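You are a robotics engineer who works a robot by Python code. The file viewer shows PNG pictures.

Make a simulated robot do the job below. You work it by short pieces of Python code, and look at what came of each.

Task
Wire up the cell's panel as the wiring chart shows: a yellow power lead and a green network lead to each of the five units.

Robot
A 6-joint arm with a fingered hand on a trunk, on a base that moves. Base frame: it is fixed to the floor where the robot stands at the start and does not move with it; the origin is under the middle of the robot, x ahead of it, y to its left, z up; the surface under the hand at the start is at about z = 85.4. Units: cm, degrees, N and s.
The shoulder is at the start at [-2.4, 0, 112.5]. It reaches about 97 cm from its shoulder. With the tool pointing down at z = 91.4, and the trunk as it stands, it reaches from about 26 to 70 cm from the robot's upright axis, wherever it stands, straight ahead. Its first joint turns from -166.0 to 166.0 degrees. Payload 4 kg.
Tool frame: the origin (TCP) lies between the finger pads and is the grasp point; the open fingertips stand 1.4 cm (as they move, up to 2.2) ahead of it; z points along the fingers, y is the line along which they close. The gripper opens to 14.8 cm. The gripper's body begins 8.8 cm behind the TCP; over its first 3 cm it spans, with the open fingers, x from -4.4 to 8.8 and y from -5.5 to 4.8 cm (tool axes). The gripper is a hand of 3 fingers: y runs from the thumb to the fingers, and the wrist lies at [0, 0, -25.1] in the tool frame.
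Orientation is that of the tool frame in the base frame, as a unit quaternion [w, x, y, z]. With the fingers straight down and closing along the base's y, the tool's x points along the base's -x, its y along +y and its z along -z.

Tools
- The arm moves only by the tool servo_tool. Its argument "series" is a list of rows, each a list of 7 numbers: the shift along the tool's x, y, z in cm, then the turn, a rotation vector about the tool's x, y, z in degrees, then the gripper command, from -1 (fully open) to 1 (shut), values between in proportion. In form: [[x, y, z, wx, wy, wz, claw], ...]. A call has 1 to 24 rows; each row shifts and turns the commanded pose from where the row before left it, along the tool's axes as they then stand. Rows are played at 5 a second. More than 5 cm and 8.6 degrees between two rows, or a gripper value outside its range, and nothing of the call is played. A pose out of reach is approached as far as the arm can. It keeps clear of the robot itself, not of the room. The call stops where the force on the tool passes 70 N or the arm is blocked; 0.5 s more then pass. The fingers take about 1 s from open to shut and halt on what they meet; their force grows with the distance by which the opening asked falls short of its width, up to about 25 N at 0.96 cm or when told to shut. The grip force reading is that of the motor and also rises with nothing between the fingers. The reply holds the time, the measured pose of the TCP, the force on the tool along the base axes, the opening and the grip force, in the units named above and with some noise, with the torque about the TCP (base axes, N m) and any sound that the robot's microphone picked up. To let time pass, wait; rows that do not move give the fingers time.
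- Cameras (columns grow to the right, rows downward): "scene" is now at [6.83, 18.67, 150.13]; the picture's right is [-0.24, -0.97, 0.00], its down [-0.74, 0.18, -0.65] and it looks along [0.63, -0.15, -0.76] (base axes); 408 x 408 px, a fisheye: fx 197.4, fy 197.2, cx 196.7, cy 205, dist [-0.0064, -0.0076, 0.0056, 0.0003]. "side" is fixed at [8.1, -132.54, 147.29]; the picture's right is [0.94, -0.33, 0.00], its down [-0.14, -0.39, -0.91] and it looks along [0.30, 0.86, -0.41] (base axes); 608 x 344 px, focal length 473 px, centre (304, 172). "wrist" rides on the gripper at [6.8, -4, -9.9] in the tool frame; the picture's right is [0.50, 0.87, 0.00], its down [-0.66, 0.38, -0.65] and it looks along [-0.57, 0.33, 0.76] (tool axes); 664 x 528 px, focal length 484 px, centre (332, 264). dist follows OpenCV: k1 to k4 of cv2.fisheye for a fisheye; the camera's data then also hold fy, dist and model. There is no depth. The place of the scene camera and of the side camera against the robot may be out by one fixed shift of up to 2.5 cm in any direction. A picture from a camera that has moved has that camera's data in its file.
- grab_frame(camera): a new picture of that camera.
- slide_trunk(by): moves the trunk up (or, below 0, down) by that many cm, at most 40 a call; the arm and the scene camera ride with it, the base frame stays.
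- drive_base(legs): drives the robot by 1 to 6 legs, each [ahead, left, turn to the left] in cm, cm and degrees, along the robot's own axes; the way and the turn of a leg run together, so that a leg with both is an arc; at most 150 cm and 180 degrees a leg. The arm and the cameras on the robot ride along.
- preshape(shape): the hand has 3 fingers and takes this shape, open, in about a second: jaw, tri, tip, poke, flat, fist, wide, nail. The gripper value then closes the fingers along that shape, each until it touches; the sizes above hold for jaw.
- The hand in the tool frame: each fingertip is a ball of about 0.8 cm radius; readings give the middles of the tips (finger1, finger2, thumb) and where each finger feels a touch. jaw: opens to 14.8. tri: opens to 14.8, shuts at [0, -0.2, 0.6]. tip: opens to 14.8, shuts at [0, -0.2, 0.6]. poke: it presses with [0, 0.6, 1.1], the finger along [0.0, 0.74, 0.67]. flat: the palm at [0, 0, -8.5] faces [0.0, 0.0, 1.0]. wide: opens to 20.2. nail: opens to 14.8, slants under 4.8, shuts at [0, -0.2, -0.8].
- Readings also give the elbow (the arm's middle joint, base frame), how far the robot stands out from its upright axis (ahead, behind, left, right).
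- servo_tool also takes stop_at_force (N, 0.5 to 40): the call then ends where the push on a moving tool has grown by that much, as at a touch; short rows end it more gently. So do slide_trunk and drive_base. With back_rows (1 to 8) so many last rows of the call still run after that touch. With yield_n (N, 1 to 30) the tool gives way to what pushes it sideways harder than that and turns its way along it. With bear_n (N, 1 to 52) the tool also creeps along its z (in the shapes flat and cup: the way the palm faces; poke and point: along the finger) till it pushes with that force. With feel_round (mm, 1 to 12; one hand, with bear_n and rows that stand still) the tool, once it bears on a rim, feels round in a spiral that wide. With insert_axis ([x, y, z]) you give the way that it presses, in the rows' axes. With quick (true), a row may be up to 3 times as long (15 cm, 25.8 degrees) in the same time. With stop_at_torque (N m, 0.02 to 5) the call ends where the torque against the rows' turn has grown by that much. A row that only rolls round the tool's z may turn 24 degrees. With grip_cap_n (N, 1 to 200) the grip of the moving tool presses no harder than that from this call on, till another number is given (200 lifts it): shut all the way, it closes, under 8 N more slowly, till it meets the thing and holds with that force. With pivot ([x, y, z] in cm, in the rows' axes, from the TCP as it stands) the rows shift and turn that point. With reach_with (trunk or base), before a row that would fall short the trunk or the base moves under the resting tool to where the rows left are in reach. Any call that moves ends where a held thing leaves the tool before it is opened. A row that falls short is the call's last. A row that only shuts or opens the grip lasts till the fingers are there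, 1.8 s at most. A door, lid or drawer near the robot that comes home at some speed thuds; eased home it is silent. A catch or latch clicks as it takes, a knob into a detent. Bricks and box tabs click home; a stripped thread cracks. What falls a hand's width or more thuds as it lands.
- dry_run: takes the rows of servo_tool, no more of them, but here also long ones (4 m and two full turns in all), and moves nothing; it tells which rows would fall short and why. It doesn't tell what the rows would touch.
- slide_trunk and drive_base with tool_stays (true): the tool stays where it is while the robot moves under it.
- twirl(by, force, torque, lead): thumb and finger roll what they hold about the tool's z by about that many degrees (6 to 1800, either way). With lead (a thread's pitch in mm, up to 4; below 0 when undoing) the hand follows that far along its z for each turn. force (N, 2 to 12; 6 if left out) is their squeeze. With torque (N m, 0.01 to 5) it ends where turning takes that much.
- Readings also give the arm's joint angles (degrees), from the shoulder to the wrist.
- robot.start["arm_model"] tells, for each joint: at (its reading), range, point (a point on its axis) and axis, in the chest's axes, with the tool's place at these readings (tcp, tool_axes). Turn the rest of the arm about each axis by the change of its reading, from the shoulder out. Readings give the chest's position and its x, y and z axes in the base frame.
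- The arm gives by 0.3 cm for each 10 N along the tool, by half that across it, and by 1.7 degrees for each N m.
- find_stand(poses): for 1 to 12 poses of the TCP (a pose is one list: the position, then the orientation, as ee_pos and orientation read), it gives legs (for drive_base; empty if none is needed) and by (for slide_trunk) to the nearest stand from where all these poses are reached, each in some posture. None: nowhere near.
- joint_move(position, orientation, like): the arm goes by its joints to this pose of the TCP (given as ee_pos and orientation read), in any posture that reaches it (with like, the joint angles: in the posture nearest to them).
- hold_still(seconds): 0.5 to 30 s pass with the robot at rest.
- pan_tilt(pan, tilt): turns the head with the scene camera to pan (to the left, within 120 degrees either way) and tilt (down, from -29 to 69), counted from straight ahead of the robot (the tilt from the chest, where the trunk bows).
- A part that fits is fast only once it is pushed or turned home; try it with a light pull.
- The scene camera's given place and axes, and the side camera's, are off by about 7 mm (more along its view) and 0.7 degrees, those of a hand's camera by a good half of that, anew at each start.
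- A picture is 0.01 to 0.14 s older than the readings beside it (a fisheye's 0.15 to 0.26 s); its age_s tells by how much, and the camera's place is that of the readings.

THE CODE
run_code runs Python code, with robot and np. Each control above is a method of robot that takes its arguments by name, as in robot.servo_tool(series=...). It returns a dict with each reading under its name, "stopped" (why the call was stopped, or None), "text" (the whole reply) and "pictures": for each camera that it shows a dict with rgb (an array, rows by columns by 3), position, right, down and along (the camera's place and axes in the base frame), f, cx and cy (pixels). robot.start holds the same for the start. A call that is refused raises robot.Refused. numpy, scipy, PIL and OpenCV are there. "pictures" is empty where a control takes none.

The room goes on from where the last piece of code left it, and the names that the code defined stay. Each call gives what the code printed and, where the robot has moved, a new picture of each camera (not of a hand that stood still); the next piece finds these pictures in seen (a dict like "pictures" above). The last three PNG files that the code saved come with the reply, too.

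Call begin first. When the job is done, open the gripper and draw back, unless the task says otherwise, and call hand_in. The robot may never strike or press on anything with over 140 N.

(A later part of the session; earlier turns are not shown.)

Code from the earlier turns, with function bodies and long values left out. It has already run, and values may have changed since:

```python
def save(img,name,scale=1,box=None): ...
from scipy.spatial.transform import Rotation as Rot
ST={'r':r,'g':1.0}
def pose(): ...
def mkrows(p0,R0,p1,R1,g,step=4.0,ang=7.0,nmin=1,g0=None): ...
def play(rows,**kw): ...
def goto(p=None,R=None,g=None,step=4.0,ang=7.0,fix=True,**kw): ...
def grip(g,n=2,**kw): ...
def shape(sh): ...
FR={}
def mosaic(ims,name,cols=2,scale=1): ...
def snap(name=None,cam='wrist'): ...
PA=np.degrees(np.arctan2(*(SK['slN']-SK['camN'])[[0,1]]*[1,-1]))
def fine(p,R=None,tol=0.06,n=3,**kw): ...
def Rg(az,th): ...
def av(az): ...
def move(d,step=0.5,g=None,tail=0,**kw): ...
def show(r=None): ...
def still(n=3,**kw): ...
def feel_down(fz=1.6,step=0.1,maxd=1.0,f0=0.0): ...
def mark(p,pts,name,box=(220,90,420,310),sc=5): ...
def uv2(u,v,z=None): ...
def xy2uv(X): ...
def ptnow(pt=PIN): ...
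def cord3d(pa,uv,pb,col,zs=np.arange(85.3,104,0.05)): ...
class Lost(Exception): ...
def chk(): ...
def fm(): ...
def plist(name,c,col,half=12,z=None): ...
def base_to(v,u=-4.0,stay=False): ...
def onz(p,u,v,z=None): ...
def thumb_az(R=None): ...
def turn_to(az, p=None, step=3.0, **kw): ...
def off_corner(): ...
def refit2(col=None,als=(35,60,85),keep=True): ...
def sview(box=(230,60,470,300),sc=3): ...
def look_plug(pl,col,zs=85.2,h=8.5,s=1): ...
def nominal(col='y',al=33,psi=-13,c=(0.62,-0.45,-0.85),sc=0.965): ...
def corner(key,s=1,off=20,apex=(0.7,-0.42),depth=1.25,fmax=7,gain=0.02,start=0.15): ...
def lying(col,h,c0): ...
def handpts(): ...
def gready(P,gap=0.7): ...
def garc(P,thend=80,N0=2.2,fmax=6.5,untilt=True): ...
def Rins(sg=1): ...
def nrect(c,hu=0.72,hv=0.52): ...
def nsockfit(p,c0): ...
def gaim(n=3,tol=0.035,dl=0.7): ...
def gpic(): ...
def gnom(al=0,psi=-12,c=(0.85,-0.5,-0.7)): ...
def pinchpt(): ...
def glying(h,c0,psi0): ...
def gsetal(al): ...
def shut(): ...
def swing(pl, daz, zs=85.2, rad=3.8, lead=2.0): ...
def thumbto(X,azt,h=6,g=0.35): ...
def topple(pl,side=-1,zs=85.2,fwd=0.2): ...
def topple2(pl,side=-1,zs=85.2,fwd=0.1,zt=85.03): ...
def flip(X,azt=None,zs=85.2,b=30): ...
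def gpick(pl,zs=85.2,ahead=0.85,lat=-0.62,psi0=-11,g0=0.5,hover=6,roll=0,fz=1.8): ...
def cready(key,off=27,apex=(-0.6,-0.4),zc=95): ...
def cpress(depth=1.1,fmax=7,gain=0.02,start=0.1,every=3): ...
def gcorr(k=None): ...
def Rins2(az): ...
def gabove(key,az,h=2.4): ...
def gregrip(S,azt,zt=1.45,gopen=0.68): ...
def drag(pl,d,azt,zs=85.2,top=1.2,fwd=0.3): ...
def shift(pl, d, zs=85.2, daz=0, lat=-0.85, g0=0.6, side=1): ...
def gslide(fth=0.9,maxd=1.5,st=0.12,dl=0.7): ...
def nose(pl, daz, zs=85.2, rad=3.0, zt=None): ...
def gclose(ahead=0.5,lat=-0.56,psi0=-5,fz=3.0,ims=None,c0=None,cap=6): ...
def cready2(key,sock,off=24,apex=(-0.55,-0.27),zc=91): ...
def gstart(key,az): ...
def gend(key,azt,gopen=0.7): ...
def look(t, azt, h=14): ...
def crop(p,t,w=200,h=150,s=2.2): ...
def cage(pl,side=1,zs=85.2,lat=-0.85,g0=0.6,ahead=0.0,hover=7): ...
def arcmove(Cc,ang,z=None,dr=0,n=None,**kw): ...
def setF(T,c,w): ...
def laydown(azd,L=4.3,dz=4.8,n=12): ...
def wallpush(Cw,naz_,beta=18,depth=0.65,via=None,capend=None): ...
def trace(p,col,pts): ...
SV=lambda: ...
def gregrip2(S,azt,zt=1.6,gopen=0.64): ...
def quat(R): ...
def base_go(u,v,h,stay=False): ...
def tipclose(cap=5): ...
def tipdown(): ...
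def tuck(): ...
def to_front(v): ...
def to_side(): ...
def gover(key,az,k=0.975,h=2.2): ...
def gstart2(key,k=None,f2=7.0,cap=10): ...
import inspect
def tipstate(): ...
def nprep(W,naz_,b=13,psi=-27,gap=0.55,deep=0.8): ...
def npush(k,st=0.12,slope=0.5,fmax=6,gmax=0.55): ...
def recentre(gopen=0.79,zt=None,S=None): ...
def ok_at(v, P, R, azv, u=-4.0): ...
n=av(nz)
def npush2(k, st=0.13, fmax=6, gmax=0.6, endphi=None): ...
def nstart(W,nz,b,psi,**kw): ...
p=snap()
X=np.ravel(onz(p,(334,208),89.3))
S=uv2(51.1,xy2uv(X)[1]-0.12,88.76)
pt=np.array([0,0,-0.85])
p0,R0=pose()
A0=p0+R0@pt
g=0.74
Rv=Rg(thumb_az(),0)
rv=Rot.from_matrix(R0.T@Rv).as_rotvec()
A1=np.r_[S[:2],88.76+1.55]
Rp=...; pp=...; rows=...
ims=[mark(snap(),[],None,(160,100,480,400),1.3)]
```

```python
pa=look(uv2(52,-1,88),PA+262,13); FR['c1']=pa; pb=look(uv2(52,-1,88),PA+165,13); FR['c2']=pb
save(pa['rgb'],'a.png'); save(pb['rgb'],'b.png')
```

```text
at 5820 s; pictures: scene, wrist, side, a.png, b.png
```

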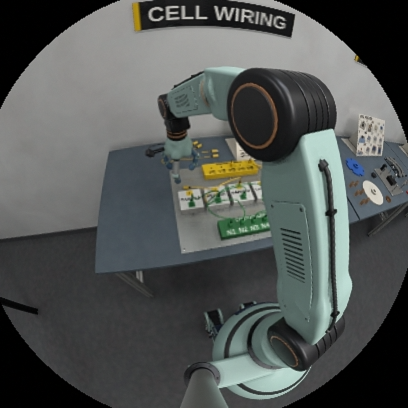

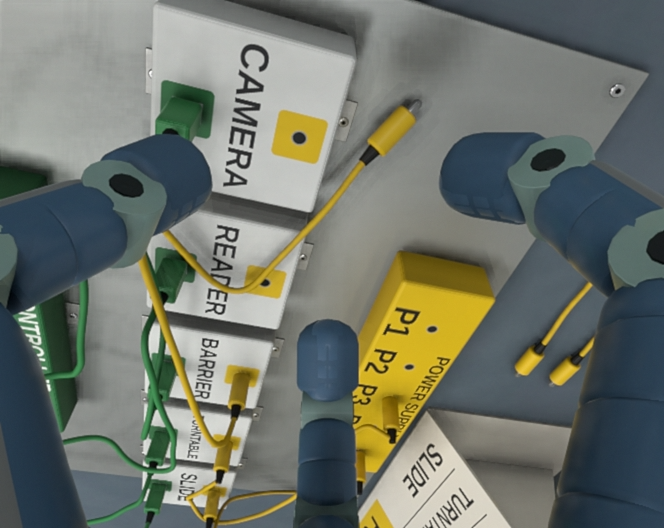

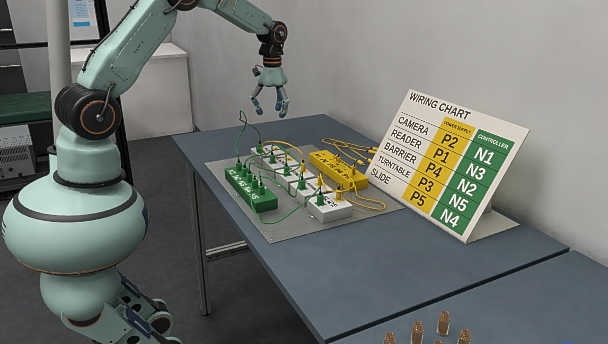

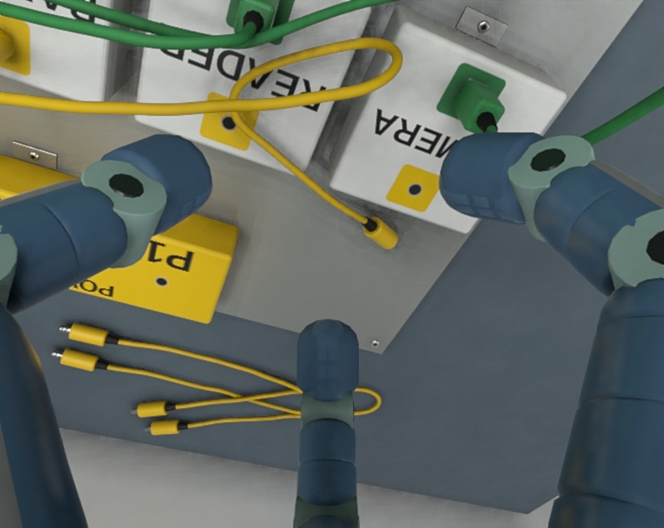

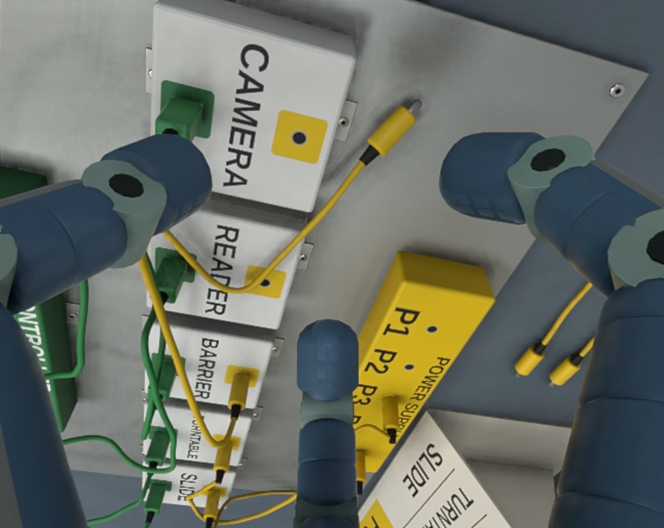

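```python
def tri2(pa,ua,pb,ub):
    def ray(p,u):
        d=p['along']+p['right']*(u[0]-p['cx'])/p['f']+p['down']*(u[1]-p['cy'])/p['f']; return np.array(p['position']),d/np.linalg.norm(d)
    a,da=ray(pa,ua); b,db=ray(pb,ub); t=np.linalg.lstsq(np.c_[da,-db],b-a,rcond=None)[0]; return (a+t[0]*da+b+t[1]*db)/2,np.linalg.norm(a+t[0]*da-b-t[1]*db)
for ua,ub in [((368,222),(363,162)),((383,234),(392,130))]:
    X,e=tri2(pa,ua,pb,ub); print(xy2uv(X),X[2],e)
for uv in trace(pa,'y',[(345,207),(320,190),(295,170),(270,150),(250,133)]):
    print(np.round(uv),[(np.round(xy2uv(np.array(x)),1).tolist(),x[2],w) for x,w in cord3d(pa,uv,pb,'y') if x[2]<93])
```

```text
[52.92  1.59] 87.55588294180029 0.06893858671078704
[54.11  3.27] 86.46242233178948 0.03491485283467304
[345. 208.] [([51.7, -0.5], 88.86, np.float64(3.75)), ([50.4, -1.0], 90.85, np.float64(0.0)), ([50.3, -1.1], 91.0, np.float64(0.0))]
[320. 190.] [([50.1, -2.5], 90.57, np.float64(7.4))]
[295. 170.] [([50.1, -3.9], 89.42, np.float64(7.5))]
[270. 149.] [([49.8, -5.3], 88.76, np.float64(6.55))]
[249. 133.] [([49.8, -6.5], 88.0, np.float64(0.3)), ([48.9, -6.6], 89.62, np.float64(2.45))]
at 5820 s; pictures: none, as the robot has not moved
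```

```python
C=uv2(54.1,3.3,86.46); azt=PA+137; R=Rg(azt,0); p=C-R@[0.0,-0.6,0]; p[2]=86.46+0.55
turn_to(azt,p+[0,0,8]); shape('tip'); grip(0.64,4,grip_cap_n=5)
fine(p+[0,0,3.2],R,step=1.5,stop_at_force=2); still(2); B_=(160,60,460,360); ims=[mark(snap(),[(C,(255,0,0))],None,B_,1.6)]
r=goto(p,R,step=0.3,stop_at_force=2); still(3); ims.append(mark(snap(),[(C,(255,0,0))],None,B_,1.6)); mosaic(ims,'a.png',2); show()
```

```text
STOPPED: stopped in row 11: the force on the tool changed by as much as was asked; the commanded pose now lies on the row's line, as far along as the tool got
5833.2 ee [53.55, 10.08, 87.09] F [1.88, 0.6, 0.33] w 2.7 gf 0.0 tips [[1.76, 1.08, 0.5], [-1.78, 0.92, 0.61], [0.03, -2.12, 0.59]] touch [None, None, [-0.54, -4.33, -1.68]]
at 5833 s; pictures: scene, wrist, side, a.png
```

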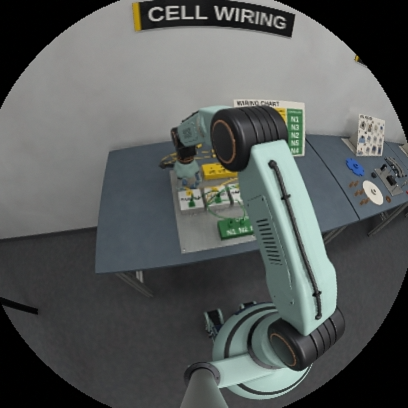

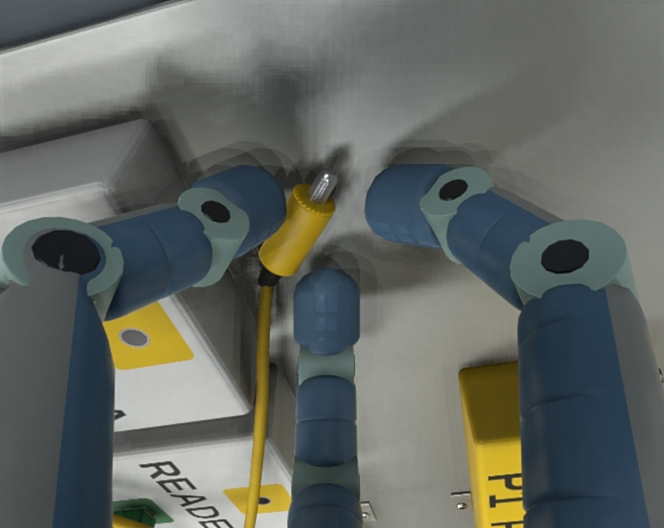

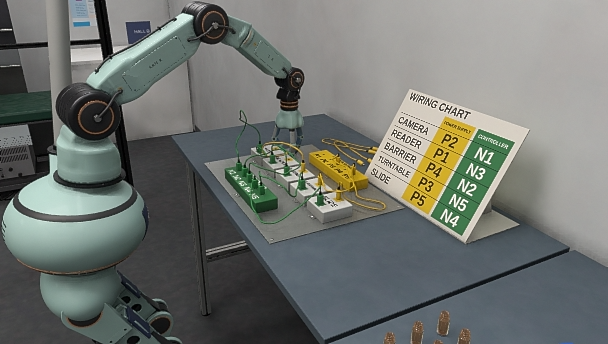

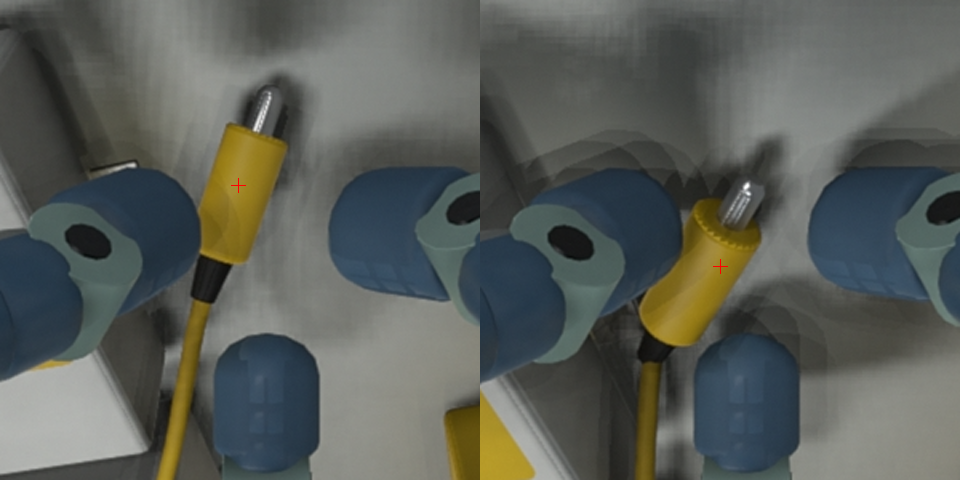

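```python
move(av(PA)*0.45,0.15,tail=1); ok,f=feel_down(1.0,0.1,0.5); show()
ims=[mark(snap(),[],None,B_,1.6)]; ims.append(tipclose()); mosaic(ims,'a.png',2)
r=goto(uv2(57,9,88.3),Rg(PA+150,0),step=0.7,stop_at_force=2); chk()
r=goto(uv2(57,17.5,87.3),Rg(PA+168,0),step=0.7,stop_at_force=2); chk(); show(); save(sview((220,100,340,190),6),'b.png')
```

```text
5836.9 ee [53.88, 10.18, 86.88] F [-0.02, 0.06, 1.38] w 2.87 gf 0.1 tips [[1.76, 1.08, 0.5], [-1.78, 0.92, 0.61], [-0.04, -2.13, 0.5]] touch [None, [-1.65, 0.96, 1.47], None]
5839.6 ee [53.94, 10.24, 87.08] F [0.2, 0.07, 0.68] w 1.34 gf 5.0 tips [[0.93, 0.74, 0.44], [-1.23, 0.69, 0.46], [-0.02, -1.33, 0.59]] touch [[0.89, 0.24, 0.84], [-1.03, 0.18, 0.75], [-0.14, -0.93, 0.79]]
5847.6 ee [54.29, 24.92, 87.44] F [0.7, 0.4, -0.8] w 1.32 gf 5.1 tips [[0.99, 0.59, 0.49], [-1.13, 0.71, 0.53], [-0.03, -1.33, 0.54]] touch [[1.04, 0.15, 1.28], [-1.01, 0.28, 1.16], [-0.07, -0.86, 0.91]]
at 5848 s; pictures: scene, wrist, side, a.png, b.png
```

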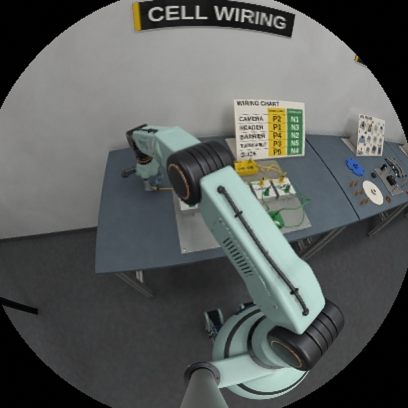

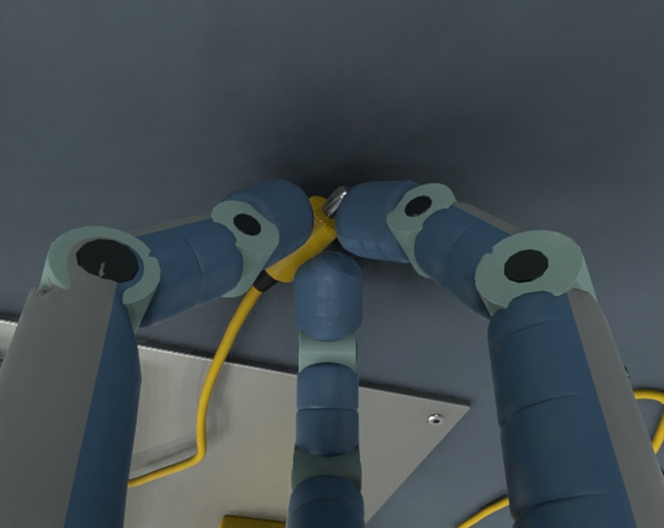

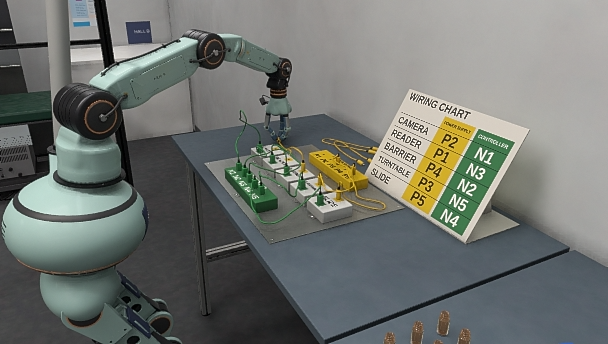

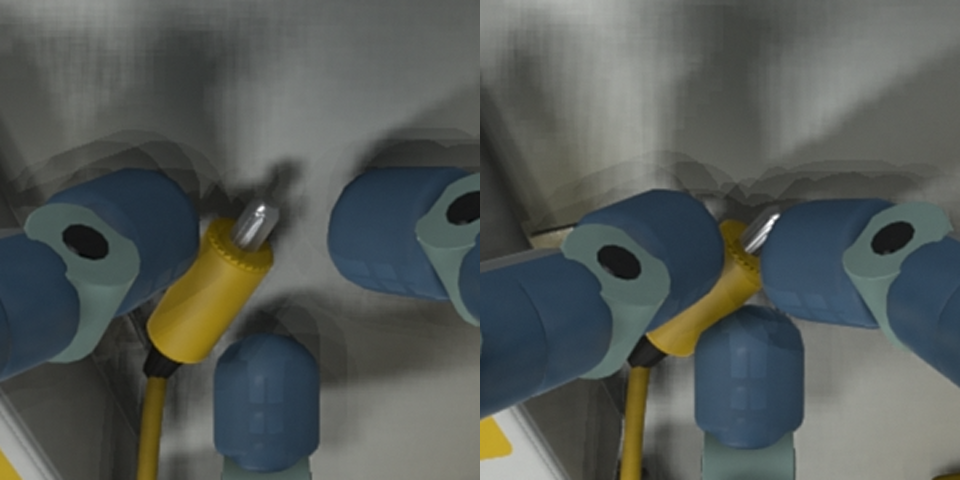

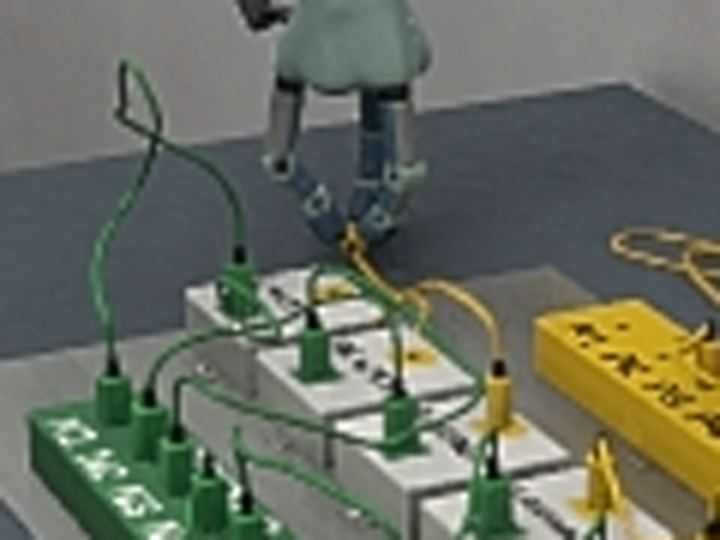

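```python
tipdown(); base_to(6); 
A=dict(c=uv2(56.3,13.5,85.87),az=PA+78)
shape('nail'); grip(0.6,3); turn_to(A['az']+90,np.r_[A['c'][:2],94.5]); still(2); snap('lk')
Y=plist('lk',uv2(56,12,85.9),'y',half=8)
```

```text
base None [-4.1   6.08] 8.1 [51.39, 42.72, 94.8]
  plug [54.35 10.46] az 106.1 2.92 1.34
at 5863 s; pictures: scene, wrist, side
```

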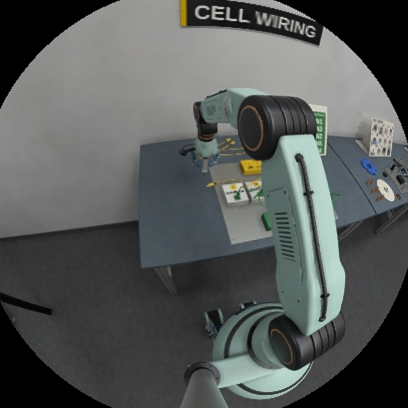

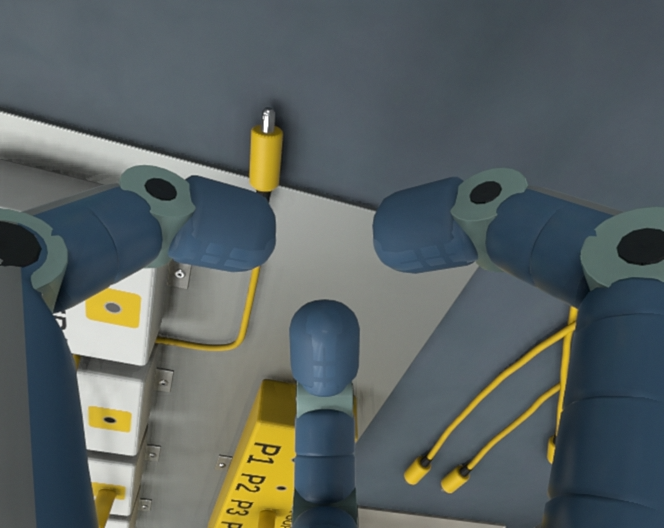

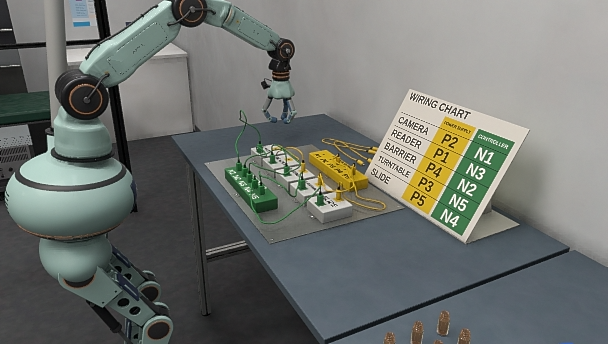

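```python
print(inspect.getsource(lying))
def vpick3(pl,col='y',zs=85.2,extra=0.0,ahead=0.2,lat=-0.58,g0=0.56,cap=6,fz=2.0,hover=6):
    R=Rg(pl['az']+90,0); grip(g0,3,grip_cap_n=cap) if abs(ST['g']-g0)>0.045 else None
    pg=np.array(pl['c'])-R@[ahead,lat,0]; pg[2]=zs+extra
    goto(pg+[0,0,hover],R); r=goto(pg+[0,0,2.0],R,step=1.5,stop_at_force=4)
    if r['stopped']: raise Lost('stopped')
    fine(pg+[0,0,2.0],R); r=move([0,0,-1.6],0.4,stop_at_force=3)
    ok,f=feel_down(1.0,0.12,1.2); z0=pose()[0][2]; print('touch at',round(z0,2),ST['r'].get('touch'))
    if not ok or abs(z0-zs-extra+0.15)>0.45: show(); raise Lost('odd touch')
    ex=float(np.clip(z0-zs+0.2,0,0.45)); move([0,0,0.3],0.3,tail=2); ims=[]
    for i in range(3):
        ct,psi,rms,im=lying(col,0.25+ex,(ahead,lat)); e=np.array([ct[0]-ahead,ct[1]-lat,0])
        if i==0: ims.append(im)
        if rms>0.3 or np.linalg.norm(e)>0.9 or abs(psi)>15: mosaic([im],'pick.png',1); raise Lost('lying fit')
        if np.linalg.norm(e)<0.08 and abs(psi)<3 or i==2: break
        play([[float(e[0]),float(e[1]),0,0,0,float(np.clip(psi,-8,8)) if abs(psi)>2 else 0,ST['g']]]+[[0,0,0,0,0,0,ST['g']]]*2)
    ims.append(im); move([0,0,-0.25],0.25,tail=1); feel_down(fz-0.6,0.1,0.6)
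    grip(1.0,6,grip_cap_n=cap,bear_n=fz); show(); ims.append(mark(snap(),[],None,(240,140,420,340),2))
    move([0,0,0.8],0.4,tail=2); grip(1.0,3,grip_cap_n=cap+1); grip(1.0,1,grip_cap_n=cap); show()
    ct,psi,rms,im=lying(col,-0.05,(ahead,lat)); ims.append(im); mosaic(ims,'pick.png',4); chk()
    return ct,psi
q=look_plug(Y[0],'y',85.2)
vpick3(q,extra=0.3,ahead=0.25)
```

```text
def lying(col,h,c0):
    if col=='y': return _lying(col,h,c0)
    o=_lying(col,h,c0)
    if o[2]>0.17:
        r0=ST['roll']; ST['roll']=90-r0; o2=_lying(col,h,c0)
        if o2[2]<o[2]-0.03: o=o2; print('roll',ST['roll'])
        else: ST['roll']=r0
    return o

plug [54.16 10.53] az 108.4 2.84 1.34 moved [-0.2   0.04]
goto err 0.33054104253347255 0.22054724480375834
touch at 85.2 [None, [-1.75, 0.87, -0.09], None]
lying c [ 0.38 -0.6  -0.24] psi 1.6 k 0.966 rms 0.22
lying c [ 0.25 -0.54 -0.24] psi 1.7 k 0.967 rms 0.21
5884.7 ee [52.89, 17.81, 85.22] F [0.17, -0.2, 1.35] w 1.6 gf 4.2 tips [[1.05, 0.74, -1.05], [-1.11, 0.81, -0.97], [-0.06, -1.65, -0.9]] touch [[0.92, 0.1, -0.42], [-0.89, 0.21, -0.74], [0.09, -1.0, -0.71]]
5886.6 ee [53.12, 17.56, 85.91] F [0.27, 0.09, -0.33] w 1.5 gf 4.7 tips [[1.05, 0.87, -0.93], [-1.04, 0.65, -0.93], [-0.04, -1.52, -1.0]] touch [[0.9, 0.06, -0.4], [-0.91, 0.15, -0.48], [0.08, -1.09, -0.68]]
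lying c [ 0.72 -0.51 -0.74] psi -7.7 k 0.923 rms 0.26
at 5887 s; pictures: scene, wrist, side, pick.png
```

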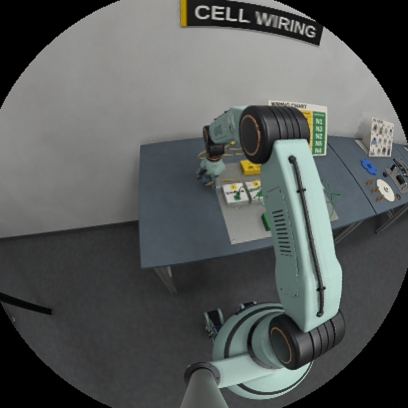

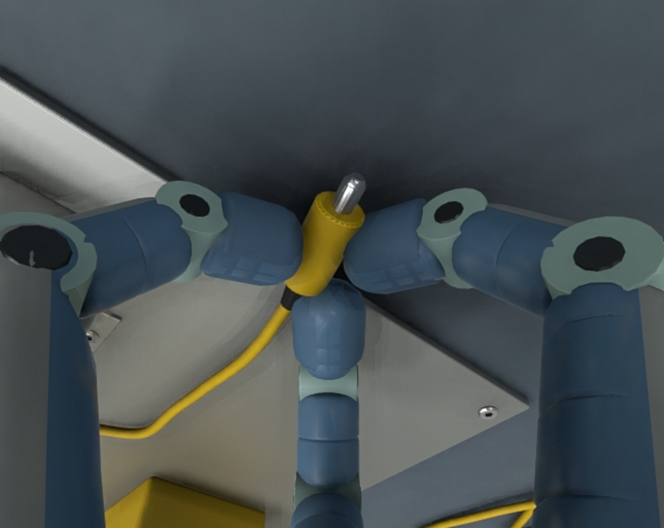

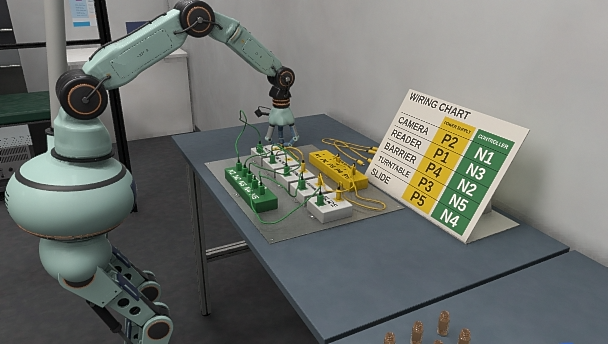

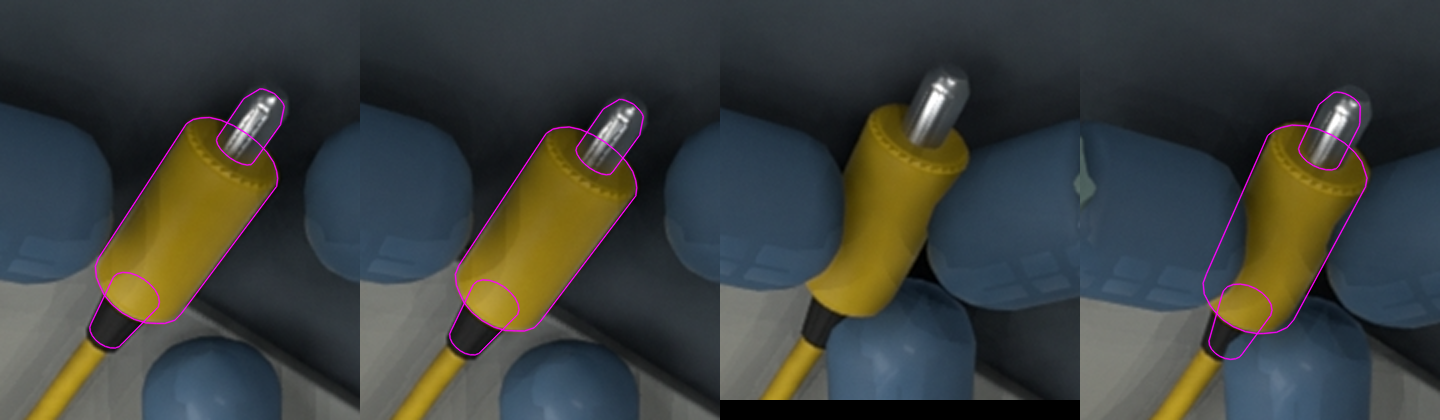

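```python
r=move([0,0,7],0.7,stop_at_force=2); chk()
goto(uv2(52.5,9,92.5),Rg(PA+155,0),step=0.8,ang=4); chk(); still(2); show()
ct,psi,rms,im=lying('y',0.2,(0.5,-0.5)); save(im,'a.png')
save(sview((210,90,350,190),5),'b.png')
```

```text
5892.7 ee [50.89, 15.94, 92.53] F [0.05, 0.18, 0.15] w 1.45 gf 3.7 tips [[1.05, 0.87, -0.93], [-1.13, 0.66, -0.9], [-0.04, -1.56, -0.8]] touch [[0.84, 0.02, -0.28], [-0.87, 0.11, -0.41], [0.06, -1.01, -0.58]]
lying c [ 0.59 -0.45 -0.49] psi -5.2 k 0.925 rms 0.29
at 5893 s; pictures: scene, wrist, side, a.png, b.png
```

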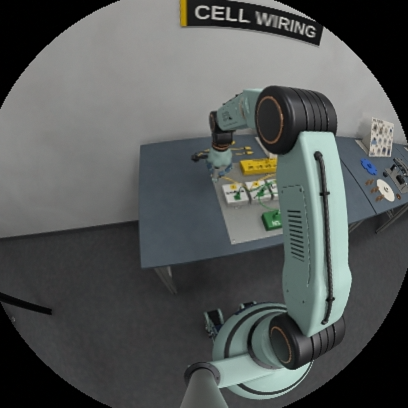

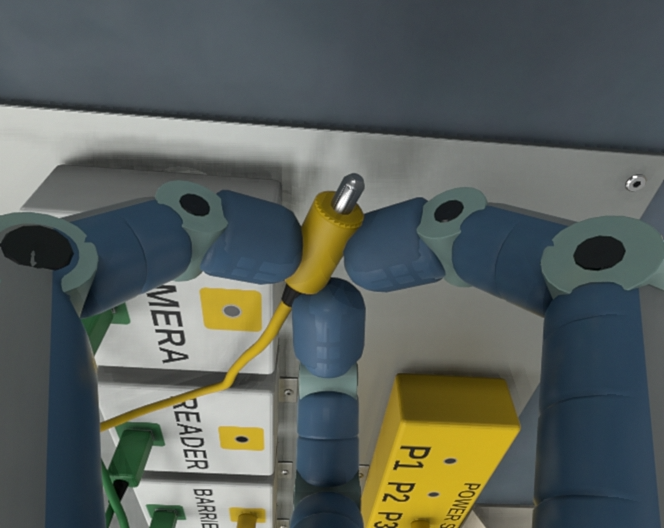

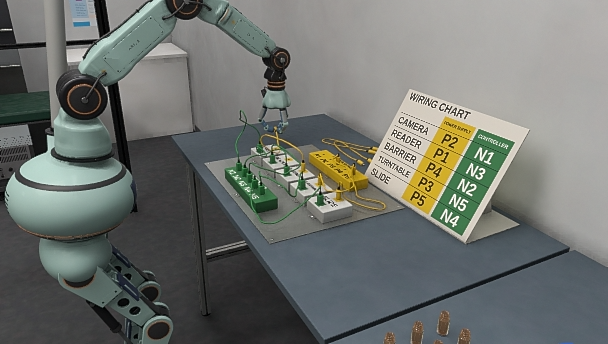

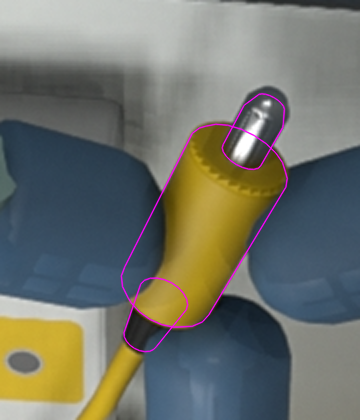

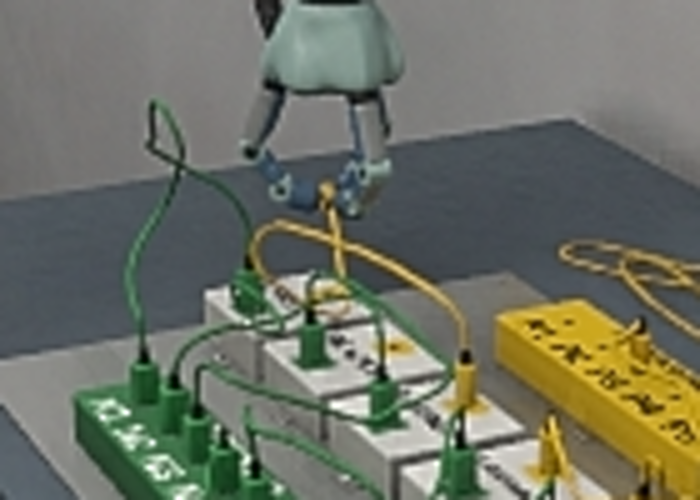

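```python
ims=corner('LR',s=1,off=20,apex=(0.72,-0.4),depth=1.1,start=0.6)
off_corner(); nominal(psi=-12,al=38); ims.append(refit2(als=(35,))); show(); mosaic(ims,'a.png',3); print(tipstate())
```

```text
0.61:[-0.  -0.1 -0.2] 0.46:[0.2 0.1 0. ] 0.37:[-0.1 -0.2 -0.4] 0.31:[ 0.3  0.8 -1.6] 0.14:[ 0.4  0.2 -4.5] 0.12:[ 0.6  0.3 -6.6] -0.01:[ 1.  -0.1 -7.6]
[-0.76 -0.36 -0.01]
5903.5 ee [50.01, 14.16, 88.75] F [0.24, 0.95, 7.6] w 1.5 gf 6.0 tips [[1.14, 0.82, -0.89], [-1.13, 0.7, -1.01], [-0.04, -1.51, -0.89]] touch [[0.93, 0.21, -0.36], [-0.92, 0.2, -0.77], [0.15, -0.92, -0.57]]
alpha 28 psi 6 rms 0.24 k 0.954 T [ 2.21 -0.14  0.77] c [ 0.35 -0.32 -0.23] gcen [-0.   -0.14]
5906.1 ee [50.46, 14.65, 93.23] F [0.08, 0.34, 0.3] w 1.41 gf 6.2 tips [[0.97, 0.83, -0.9], [-1.09, 0.7, -0.85], [-0.04, -1.51, -0.89]] touch [[0.91, 0.19, -0.43], [-0.86, 0.11, -0.52], [0.13, -0.95, -0.55]]
(np.float64(2.548666317900403), np.float64(1.295414991421668), np.float64(0.0663737444285683))
at 5906 s; pictures: scene, wrist, side, a.png
```

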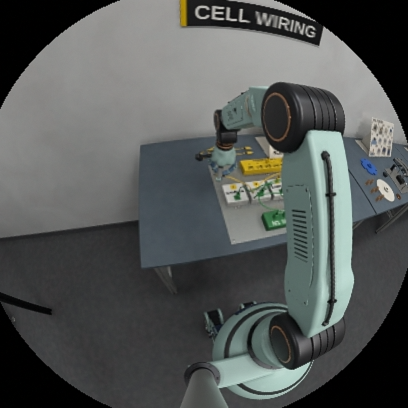

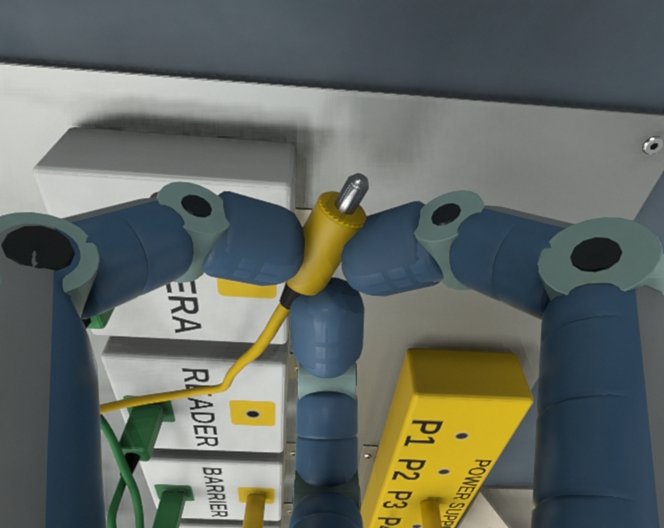

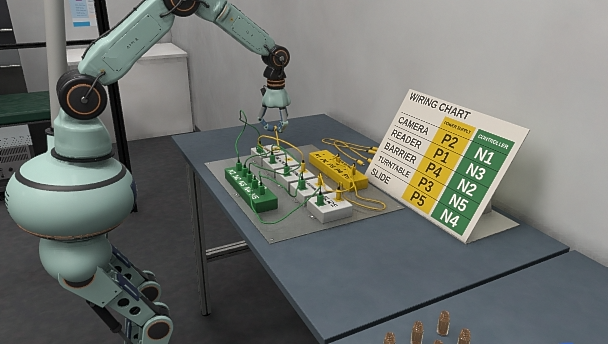

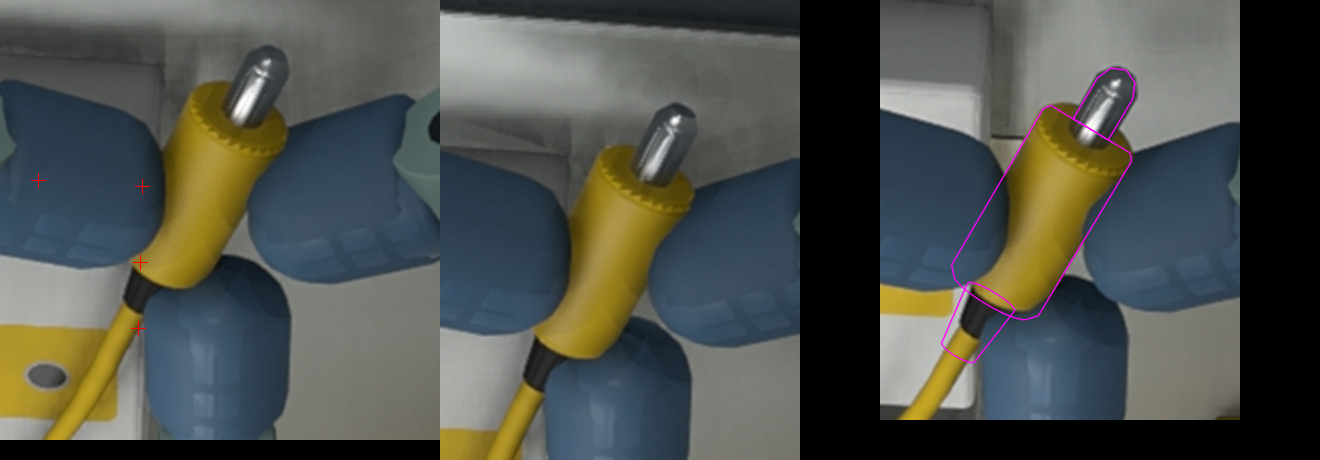

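```python
grip(1.0,2,grip_cap_n=4.5); chk()
ims=corner('LR',s=1,off=20,apex=(0.78,-0.42),depth=1.1,start=0.55,fmax=11)
grip(1.0,2,grip_cap_n=6); off_corner(); ims.append(mark(snap(),[],None,(240,140,420,350),2)); show(); mosaic(ims,'a.png',3); print(tipstate())
```

```text
0.41:[ 0.2 -0.3  0. ] 0.36:[ 0.3 -0.2  0.4] 0.25:[ 0.  -0.  -1.3] 0.15:[ 0.8  1.1 -3.3] 0.10:[ 0.2  0.4 -4.4] 0.04:[ 0.4 -0.  -5.7] 0.00:[ 1.7 -0.5 -6.4] 0.06:[ 0.7 -0.1 -7.5] -0.42:[ 2.  -0.8 -4.4] -0.70:[ 0.8  0.2 -0.9] -0.78:[ 0.2  0.2 -0.1] -1.07:[ 0.4 -0.2  0.3] -0.99:[ 0.3  0.2 -0.2] -1.17:[0.2 0.3 0.3]
[-0.76 -0.28 -1.17]
5924.3 ee [49.93, 14.19, 87.59] F [0.33, 0.13, -0.31] w 1.27 gf 4.4 tips [[1.18, 0.78, -0.94], [-1.12, 0.68, -0.93], [-0.02, -1.48, -0.78]] touch [[0.84, 0.2, -0.58], [-0.77, 0.24, -1.06], [0.16, -0.91, -0.65]]
5927.3 ee [50.3, 14.62, 92.32] F [-0.07, 0.02, 0.06] w 1.19 gf 4.1 tips [[1.18, 0.78, -0.94], [-1.12, 0.68, -0.93], [0.02, -1.44, -0.79]] touch [[0.8, 0.22, -0.45], [-0.63, 0.22, -1.16], [0.2, -0.81, -0.63]]
(np.float64(2.504795400826183), np.float64(1.3102671483327362), np.float64(0.08053967935871734))
at 5927 s; pictures: scene, wrist, side, a.png
```

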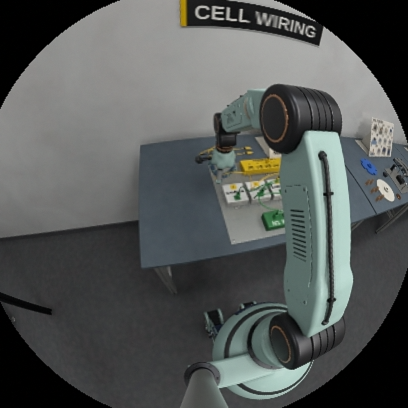

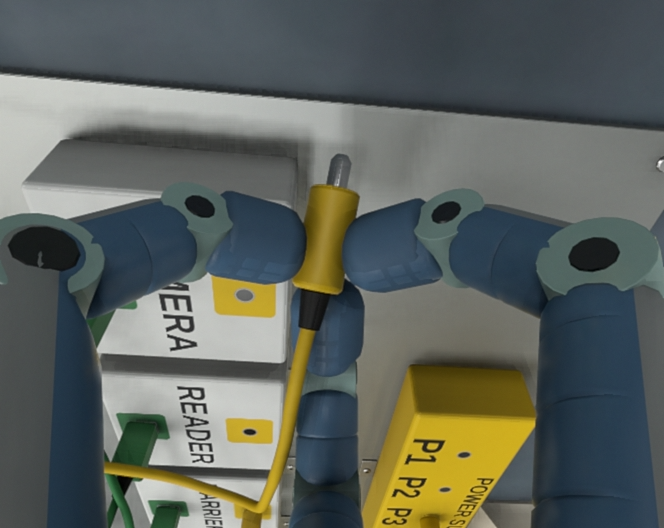

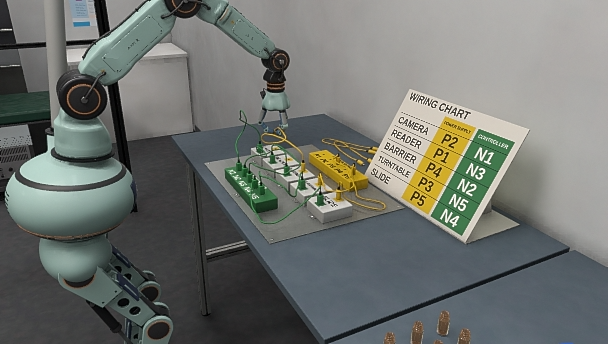

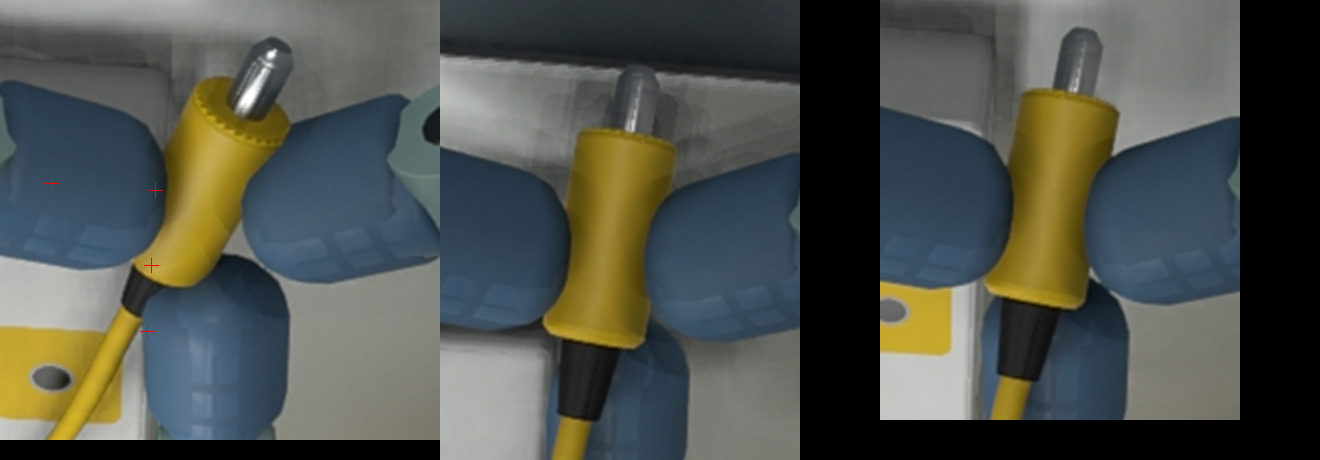

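```python
im0=nominal(psi=-13,al=35,c=(0.68,-0.3,-0.3))
grip(0.9,3,grip_cap_n=6); chk(); base_to(-12,stay=True); chk()
nz=PA+168; n=av(nz); W=uv2(50.8,5.0,88.76)
turn_to(nz-20+90,W-n*3.2+[0,0,4.5],step=1.5); chk(); im1=nominal(psi=-13,al=35,c=(0.68,-0.3,-0.3)); F0,T0=ST['F'],ST['T']; im2=refit2(als=(35,))
mosaic([im0,im1,im2],'a.png',3); show(); print(T0)
```

```text
base None [ -3.91 -11.97] 7.1 [50.38, 14.5, 92.33]
alpha 46 psi -18 rms 0.27 k 0.968 T [ 2.21 -0.83  1.06] c [ 0.78 -0.37 -0.49] gcen [ 0.19 -0.12]
5935.9 ee [53.06, 11.57, 93.35] F [-0.3, -0.4, 0.7] w 1.11 gf 4.6 tips [[1.18, 0.78, -0.94], [-0.92, 0.62, -0.75], [0.02, -1.44, -0.79]] touch [[0.72, 0.19, -0.51], [-0.54, 0.2, -1.0], [0.23, -0.91, -0.63]]
[ 2.39 -0.7   0.93]
at 5936 s; pictures: scene, wrist, side, a.png
```

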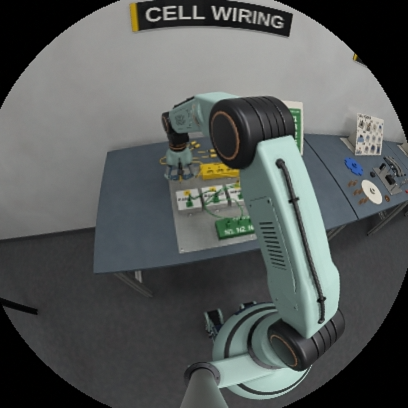

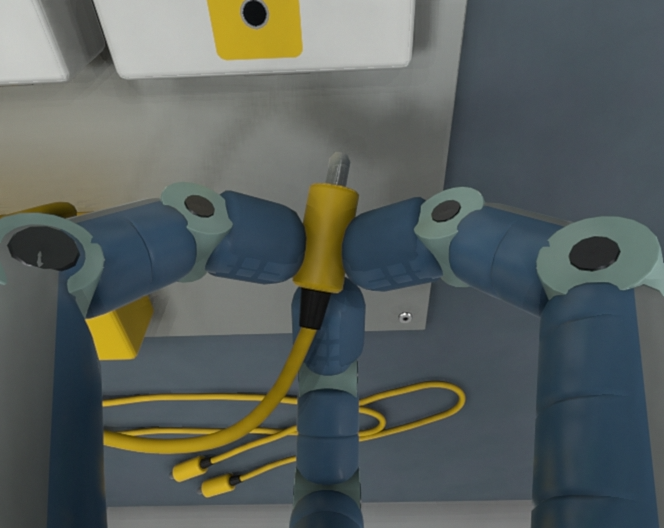

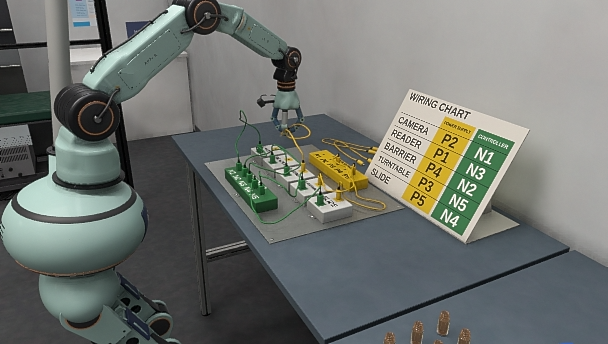

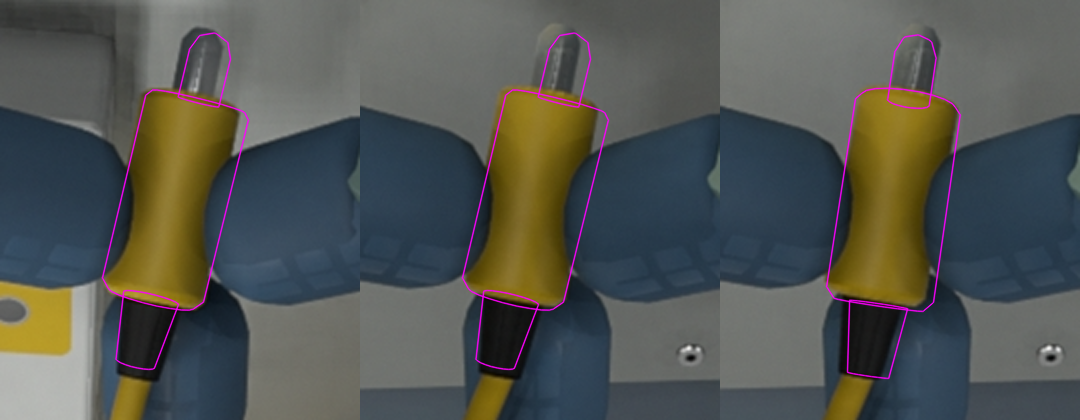

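```python
ST['T']=np.array([2.3,-0.85,1.1])
ims=[nstart(W,nz,20,-20,gap=0.55,deep=0.8)]; ims.append(npush2(8,gmax=0.5)); mosaic(ims,'a.png',2)
```

```text
h 1.07 pin below top 0.80
f0 [-0.02 -0.1  -0.31]
{'sc': None, 'off': np.float64(1.191143341462891), 'L': np.float64(2.4367755333637118), 'phi': np.float64(29.26301871045401)}
s 0.14 z -0.04 fn 0.2 fz 0.3 | d 2.50 r2 1.17 gc 0.18 gf 4.5 phi 29 [True, True, True]
s 0.18 z -0.05 fn -0.0 fz 0.1 | d 2.50 r2 1.17 gc 0.18 gf 4.3 phi 29 [True, True, True]
s 0.51 z 0.18 fn 0.2 fz 0.4 | d 2.50 r2 1.17 gc 0.18 gf 4.1 phi 29 [True, True, True]
s 0.41 z 0.09 fn -0.2 fz 0.5 | d 2.50 r2 1.17 gc 0.18 gf 3.8 phi 29 [True, True, True]
s 0.56 z 0.05 fn -0.3 fz 0.5 | d 2.50 r2 1.17 gc 0.18 gf 4.4 phi 29 [True, True, True]
s 0.88 z -0.02 fn -1.7 fz 0.5 | d 2.50 r2 1.17 gc 0.18 gf 4.6 phi 29 [True, True, True]
s 0.89 z 0.16 fn -2.0 fz 0.8 | d 2.50 r2 1.17 gc 0.18 gf 6.0 phi 24 [True, True, True]
s 1.02 z 0.22 fn -2.6 fz 1.5 | d 2.42 r2 1.26 gc 0.06 gf 6.2 phi 24 [True, True, True]
at 5949 s; pictures: scene, wrist, side, a.png
```

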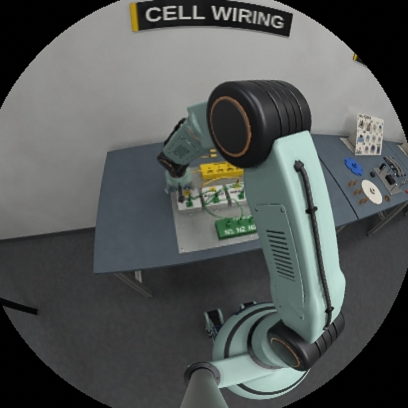

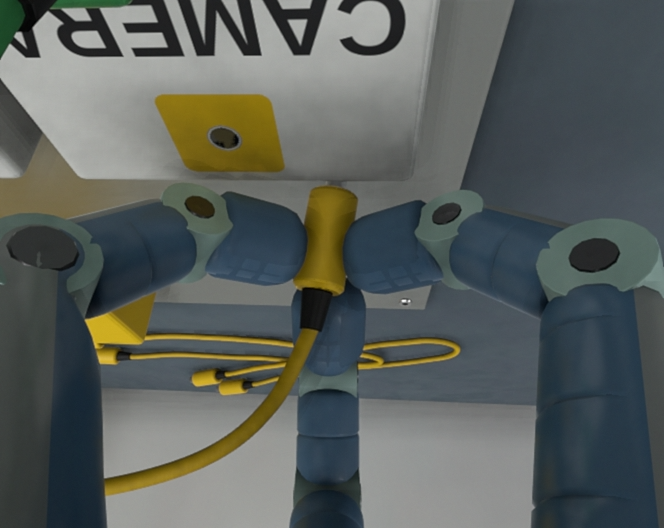

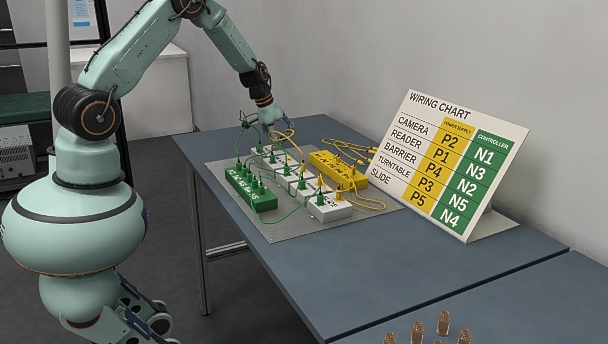

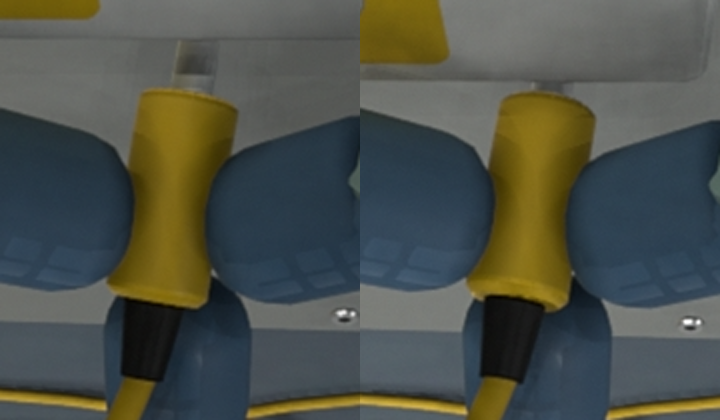

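```python
ims=[npush2(4,gmax=0.45)]; ims.append(npush2(3,gmax=0.45)) if ST['r'].get('touch') and tipstate()[2]<0.4 else None; mosaic(ims,'a.png',2); show()
```

```text
s 1.13 z 0.25 fn -1.2 fz 0.9 | d 2.53 r2 1.25 gc 0.12 gf 4.6 phi 20 [True, True, True]
s 1.33 z 0.31 fn -1.4 fz 0.6 | d 2.53 r2 1.28 gc 0.10 gf 5.8 phi 18 [True, True, True]
s 1.37 z 0.37 fn -1.2 fz 1.4 | d 2.53 r2 1.28 gc 0.10 gf 6.1 phi 13 [True, True, True]
s 1.56 z 0.45 fn -0.2 fz 1.0 | d 2.53 r2 1.13 gc 0.21 gf 3.6 phi 12 [True, True, True]
s 1.71 z 0.33 fn -0.9 fz 0.5 | d 2.44 r2 1.16 gc 0.17 gf 4.4 phi 7 [True, True, True]
s 1.78 z 0.29 fn -0.6 fz 0.4 | d 2.44 r2 1.16 gc 0.17 gf 3.3 phi 4 [True, True, True]
s 1.77 z 0.34 fn -0.6 fz 0.6 | d 2.42 r2 1.16 gc 0.16 gf 2.6 phi 2 [True, False, True]
5956.4 ee [50.46, 11.56, 90.07] F [0.6, 0.38, 0.25] w 1.2 gf 2.6 tips [[1.14, 0.71, -0.84], [-0.97, 0.64, -1.02], [0.02, -1.44, -0.79]] touch [[0.82, 0.21, -0.71], None, [0.19, -0.76, -0.81]]
at 5956 s; pictures: scene, wrist, side, a.png
```

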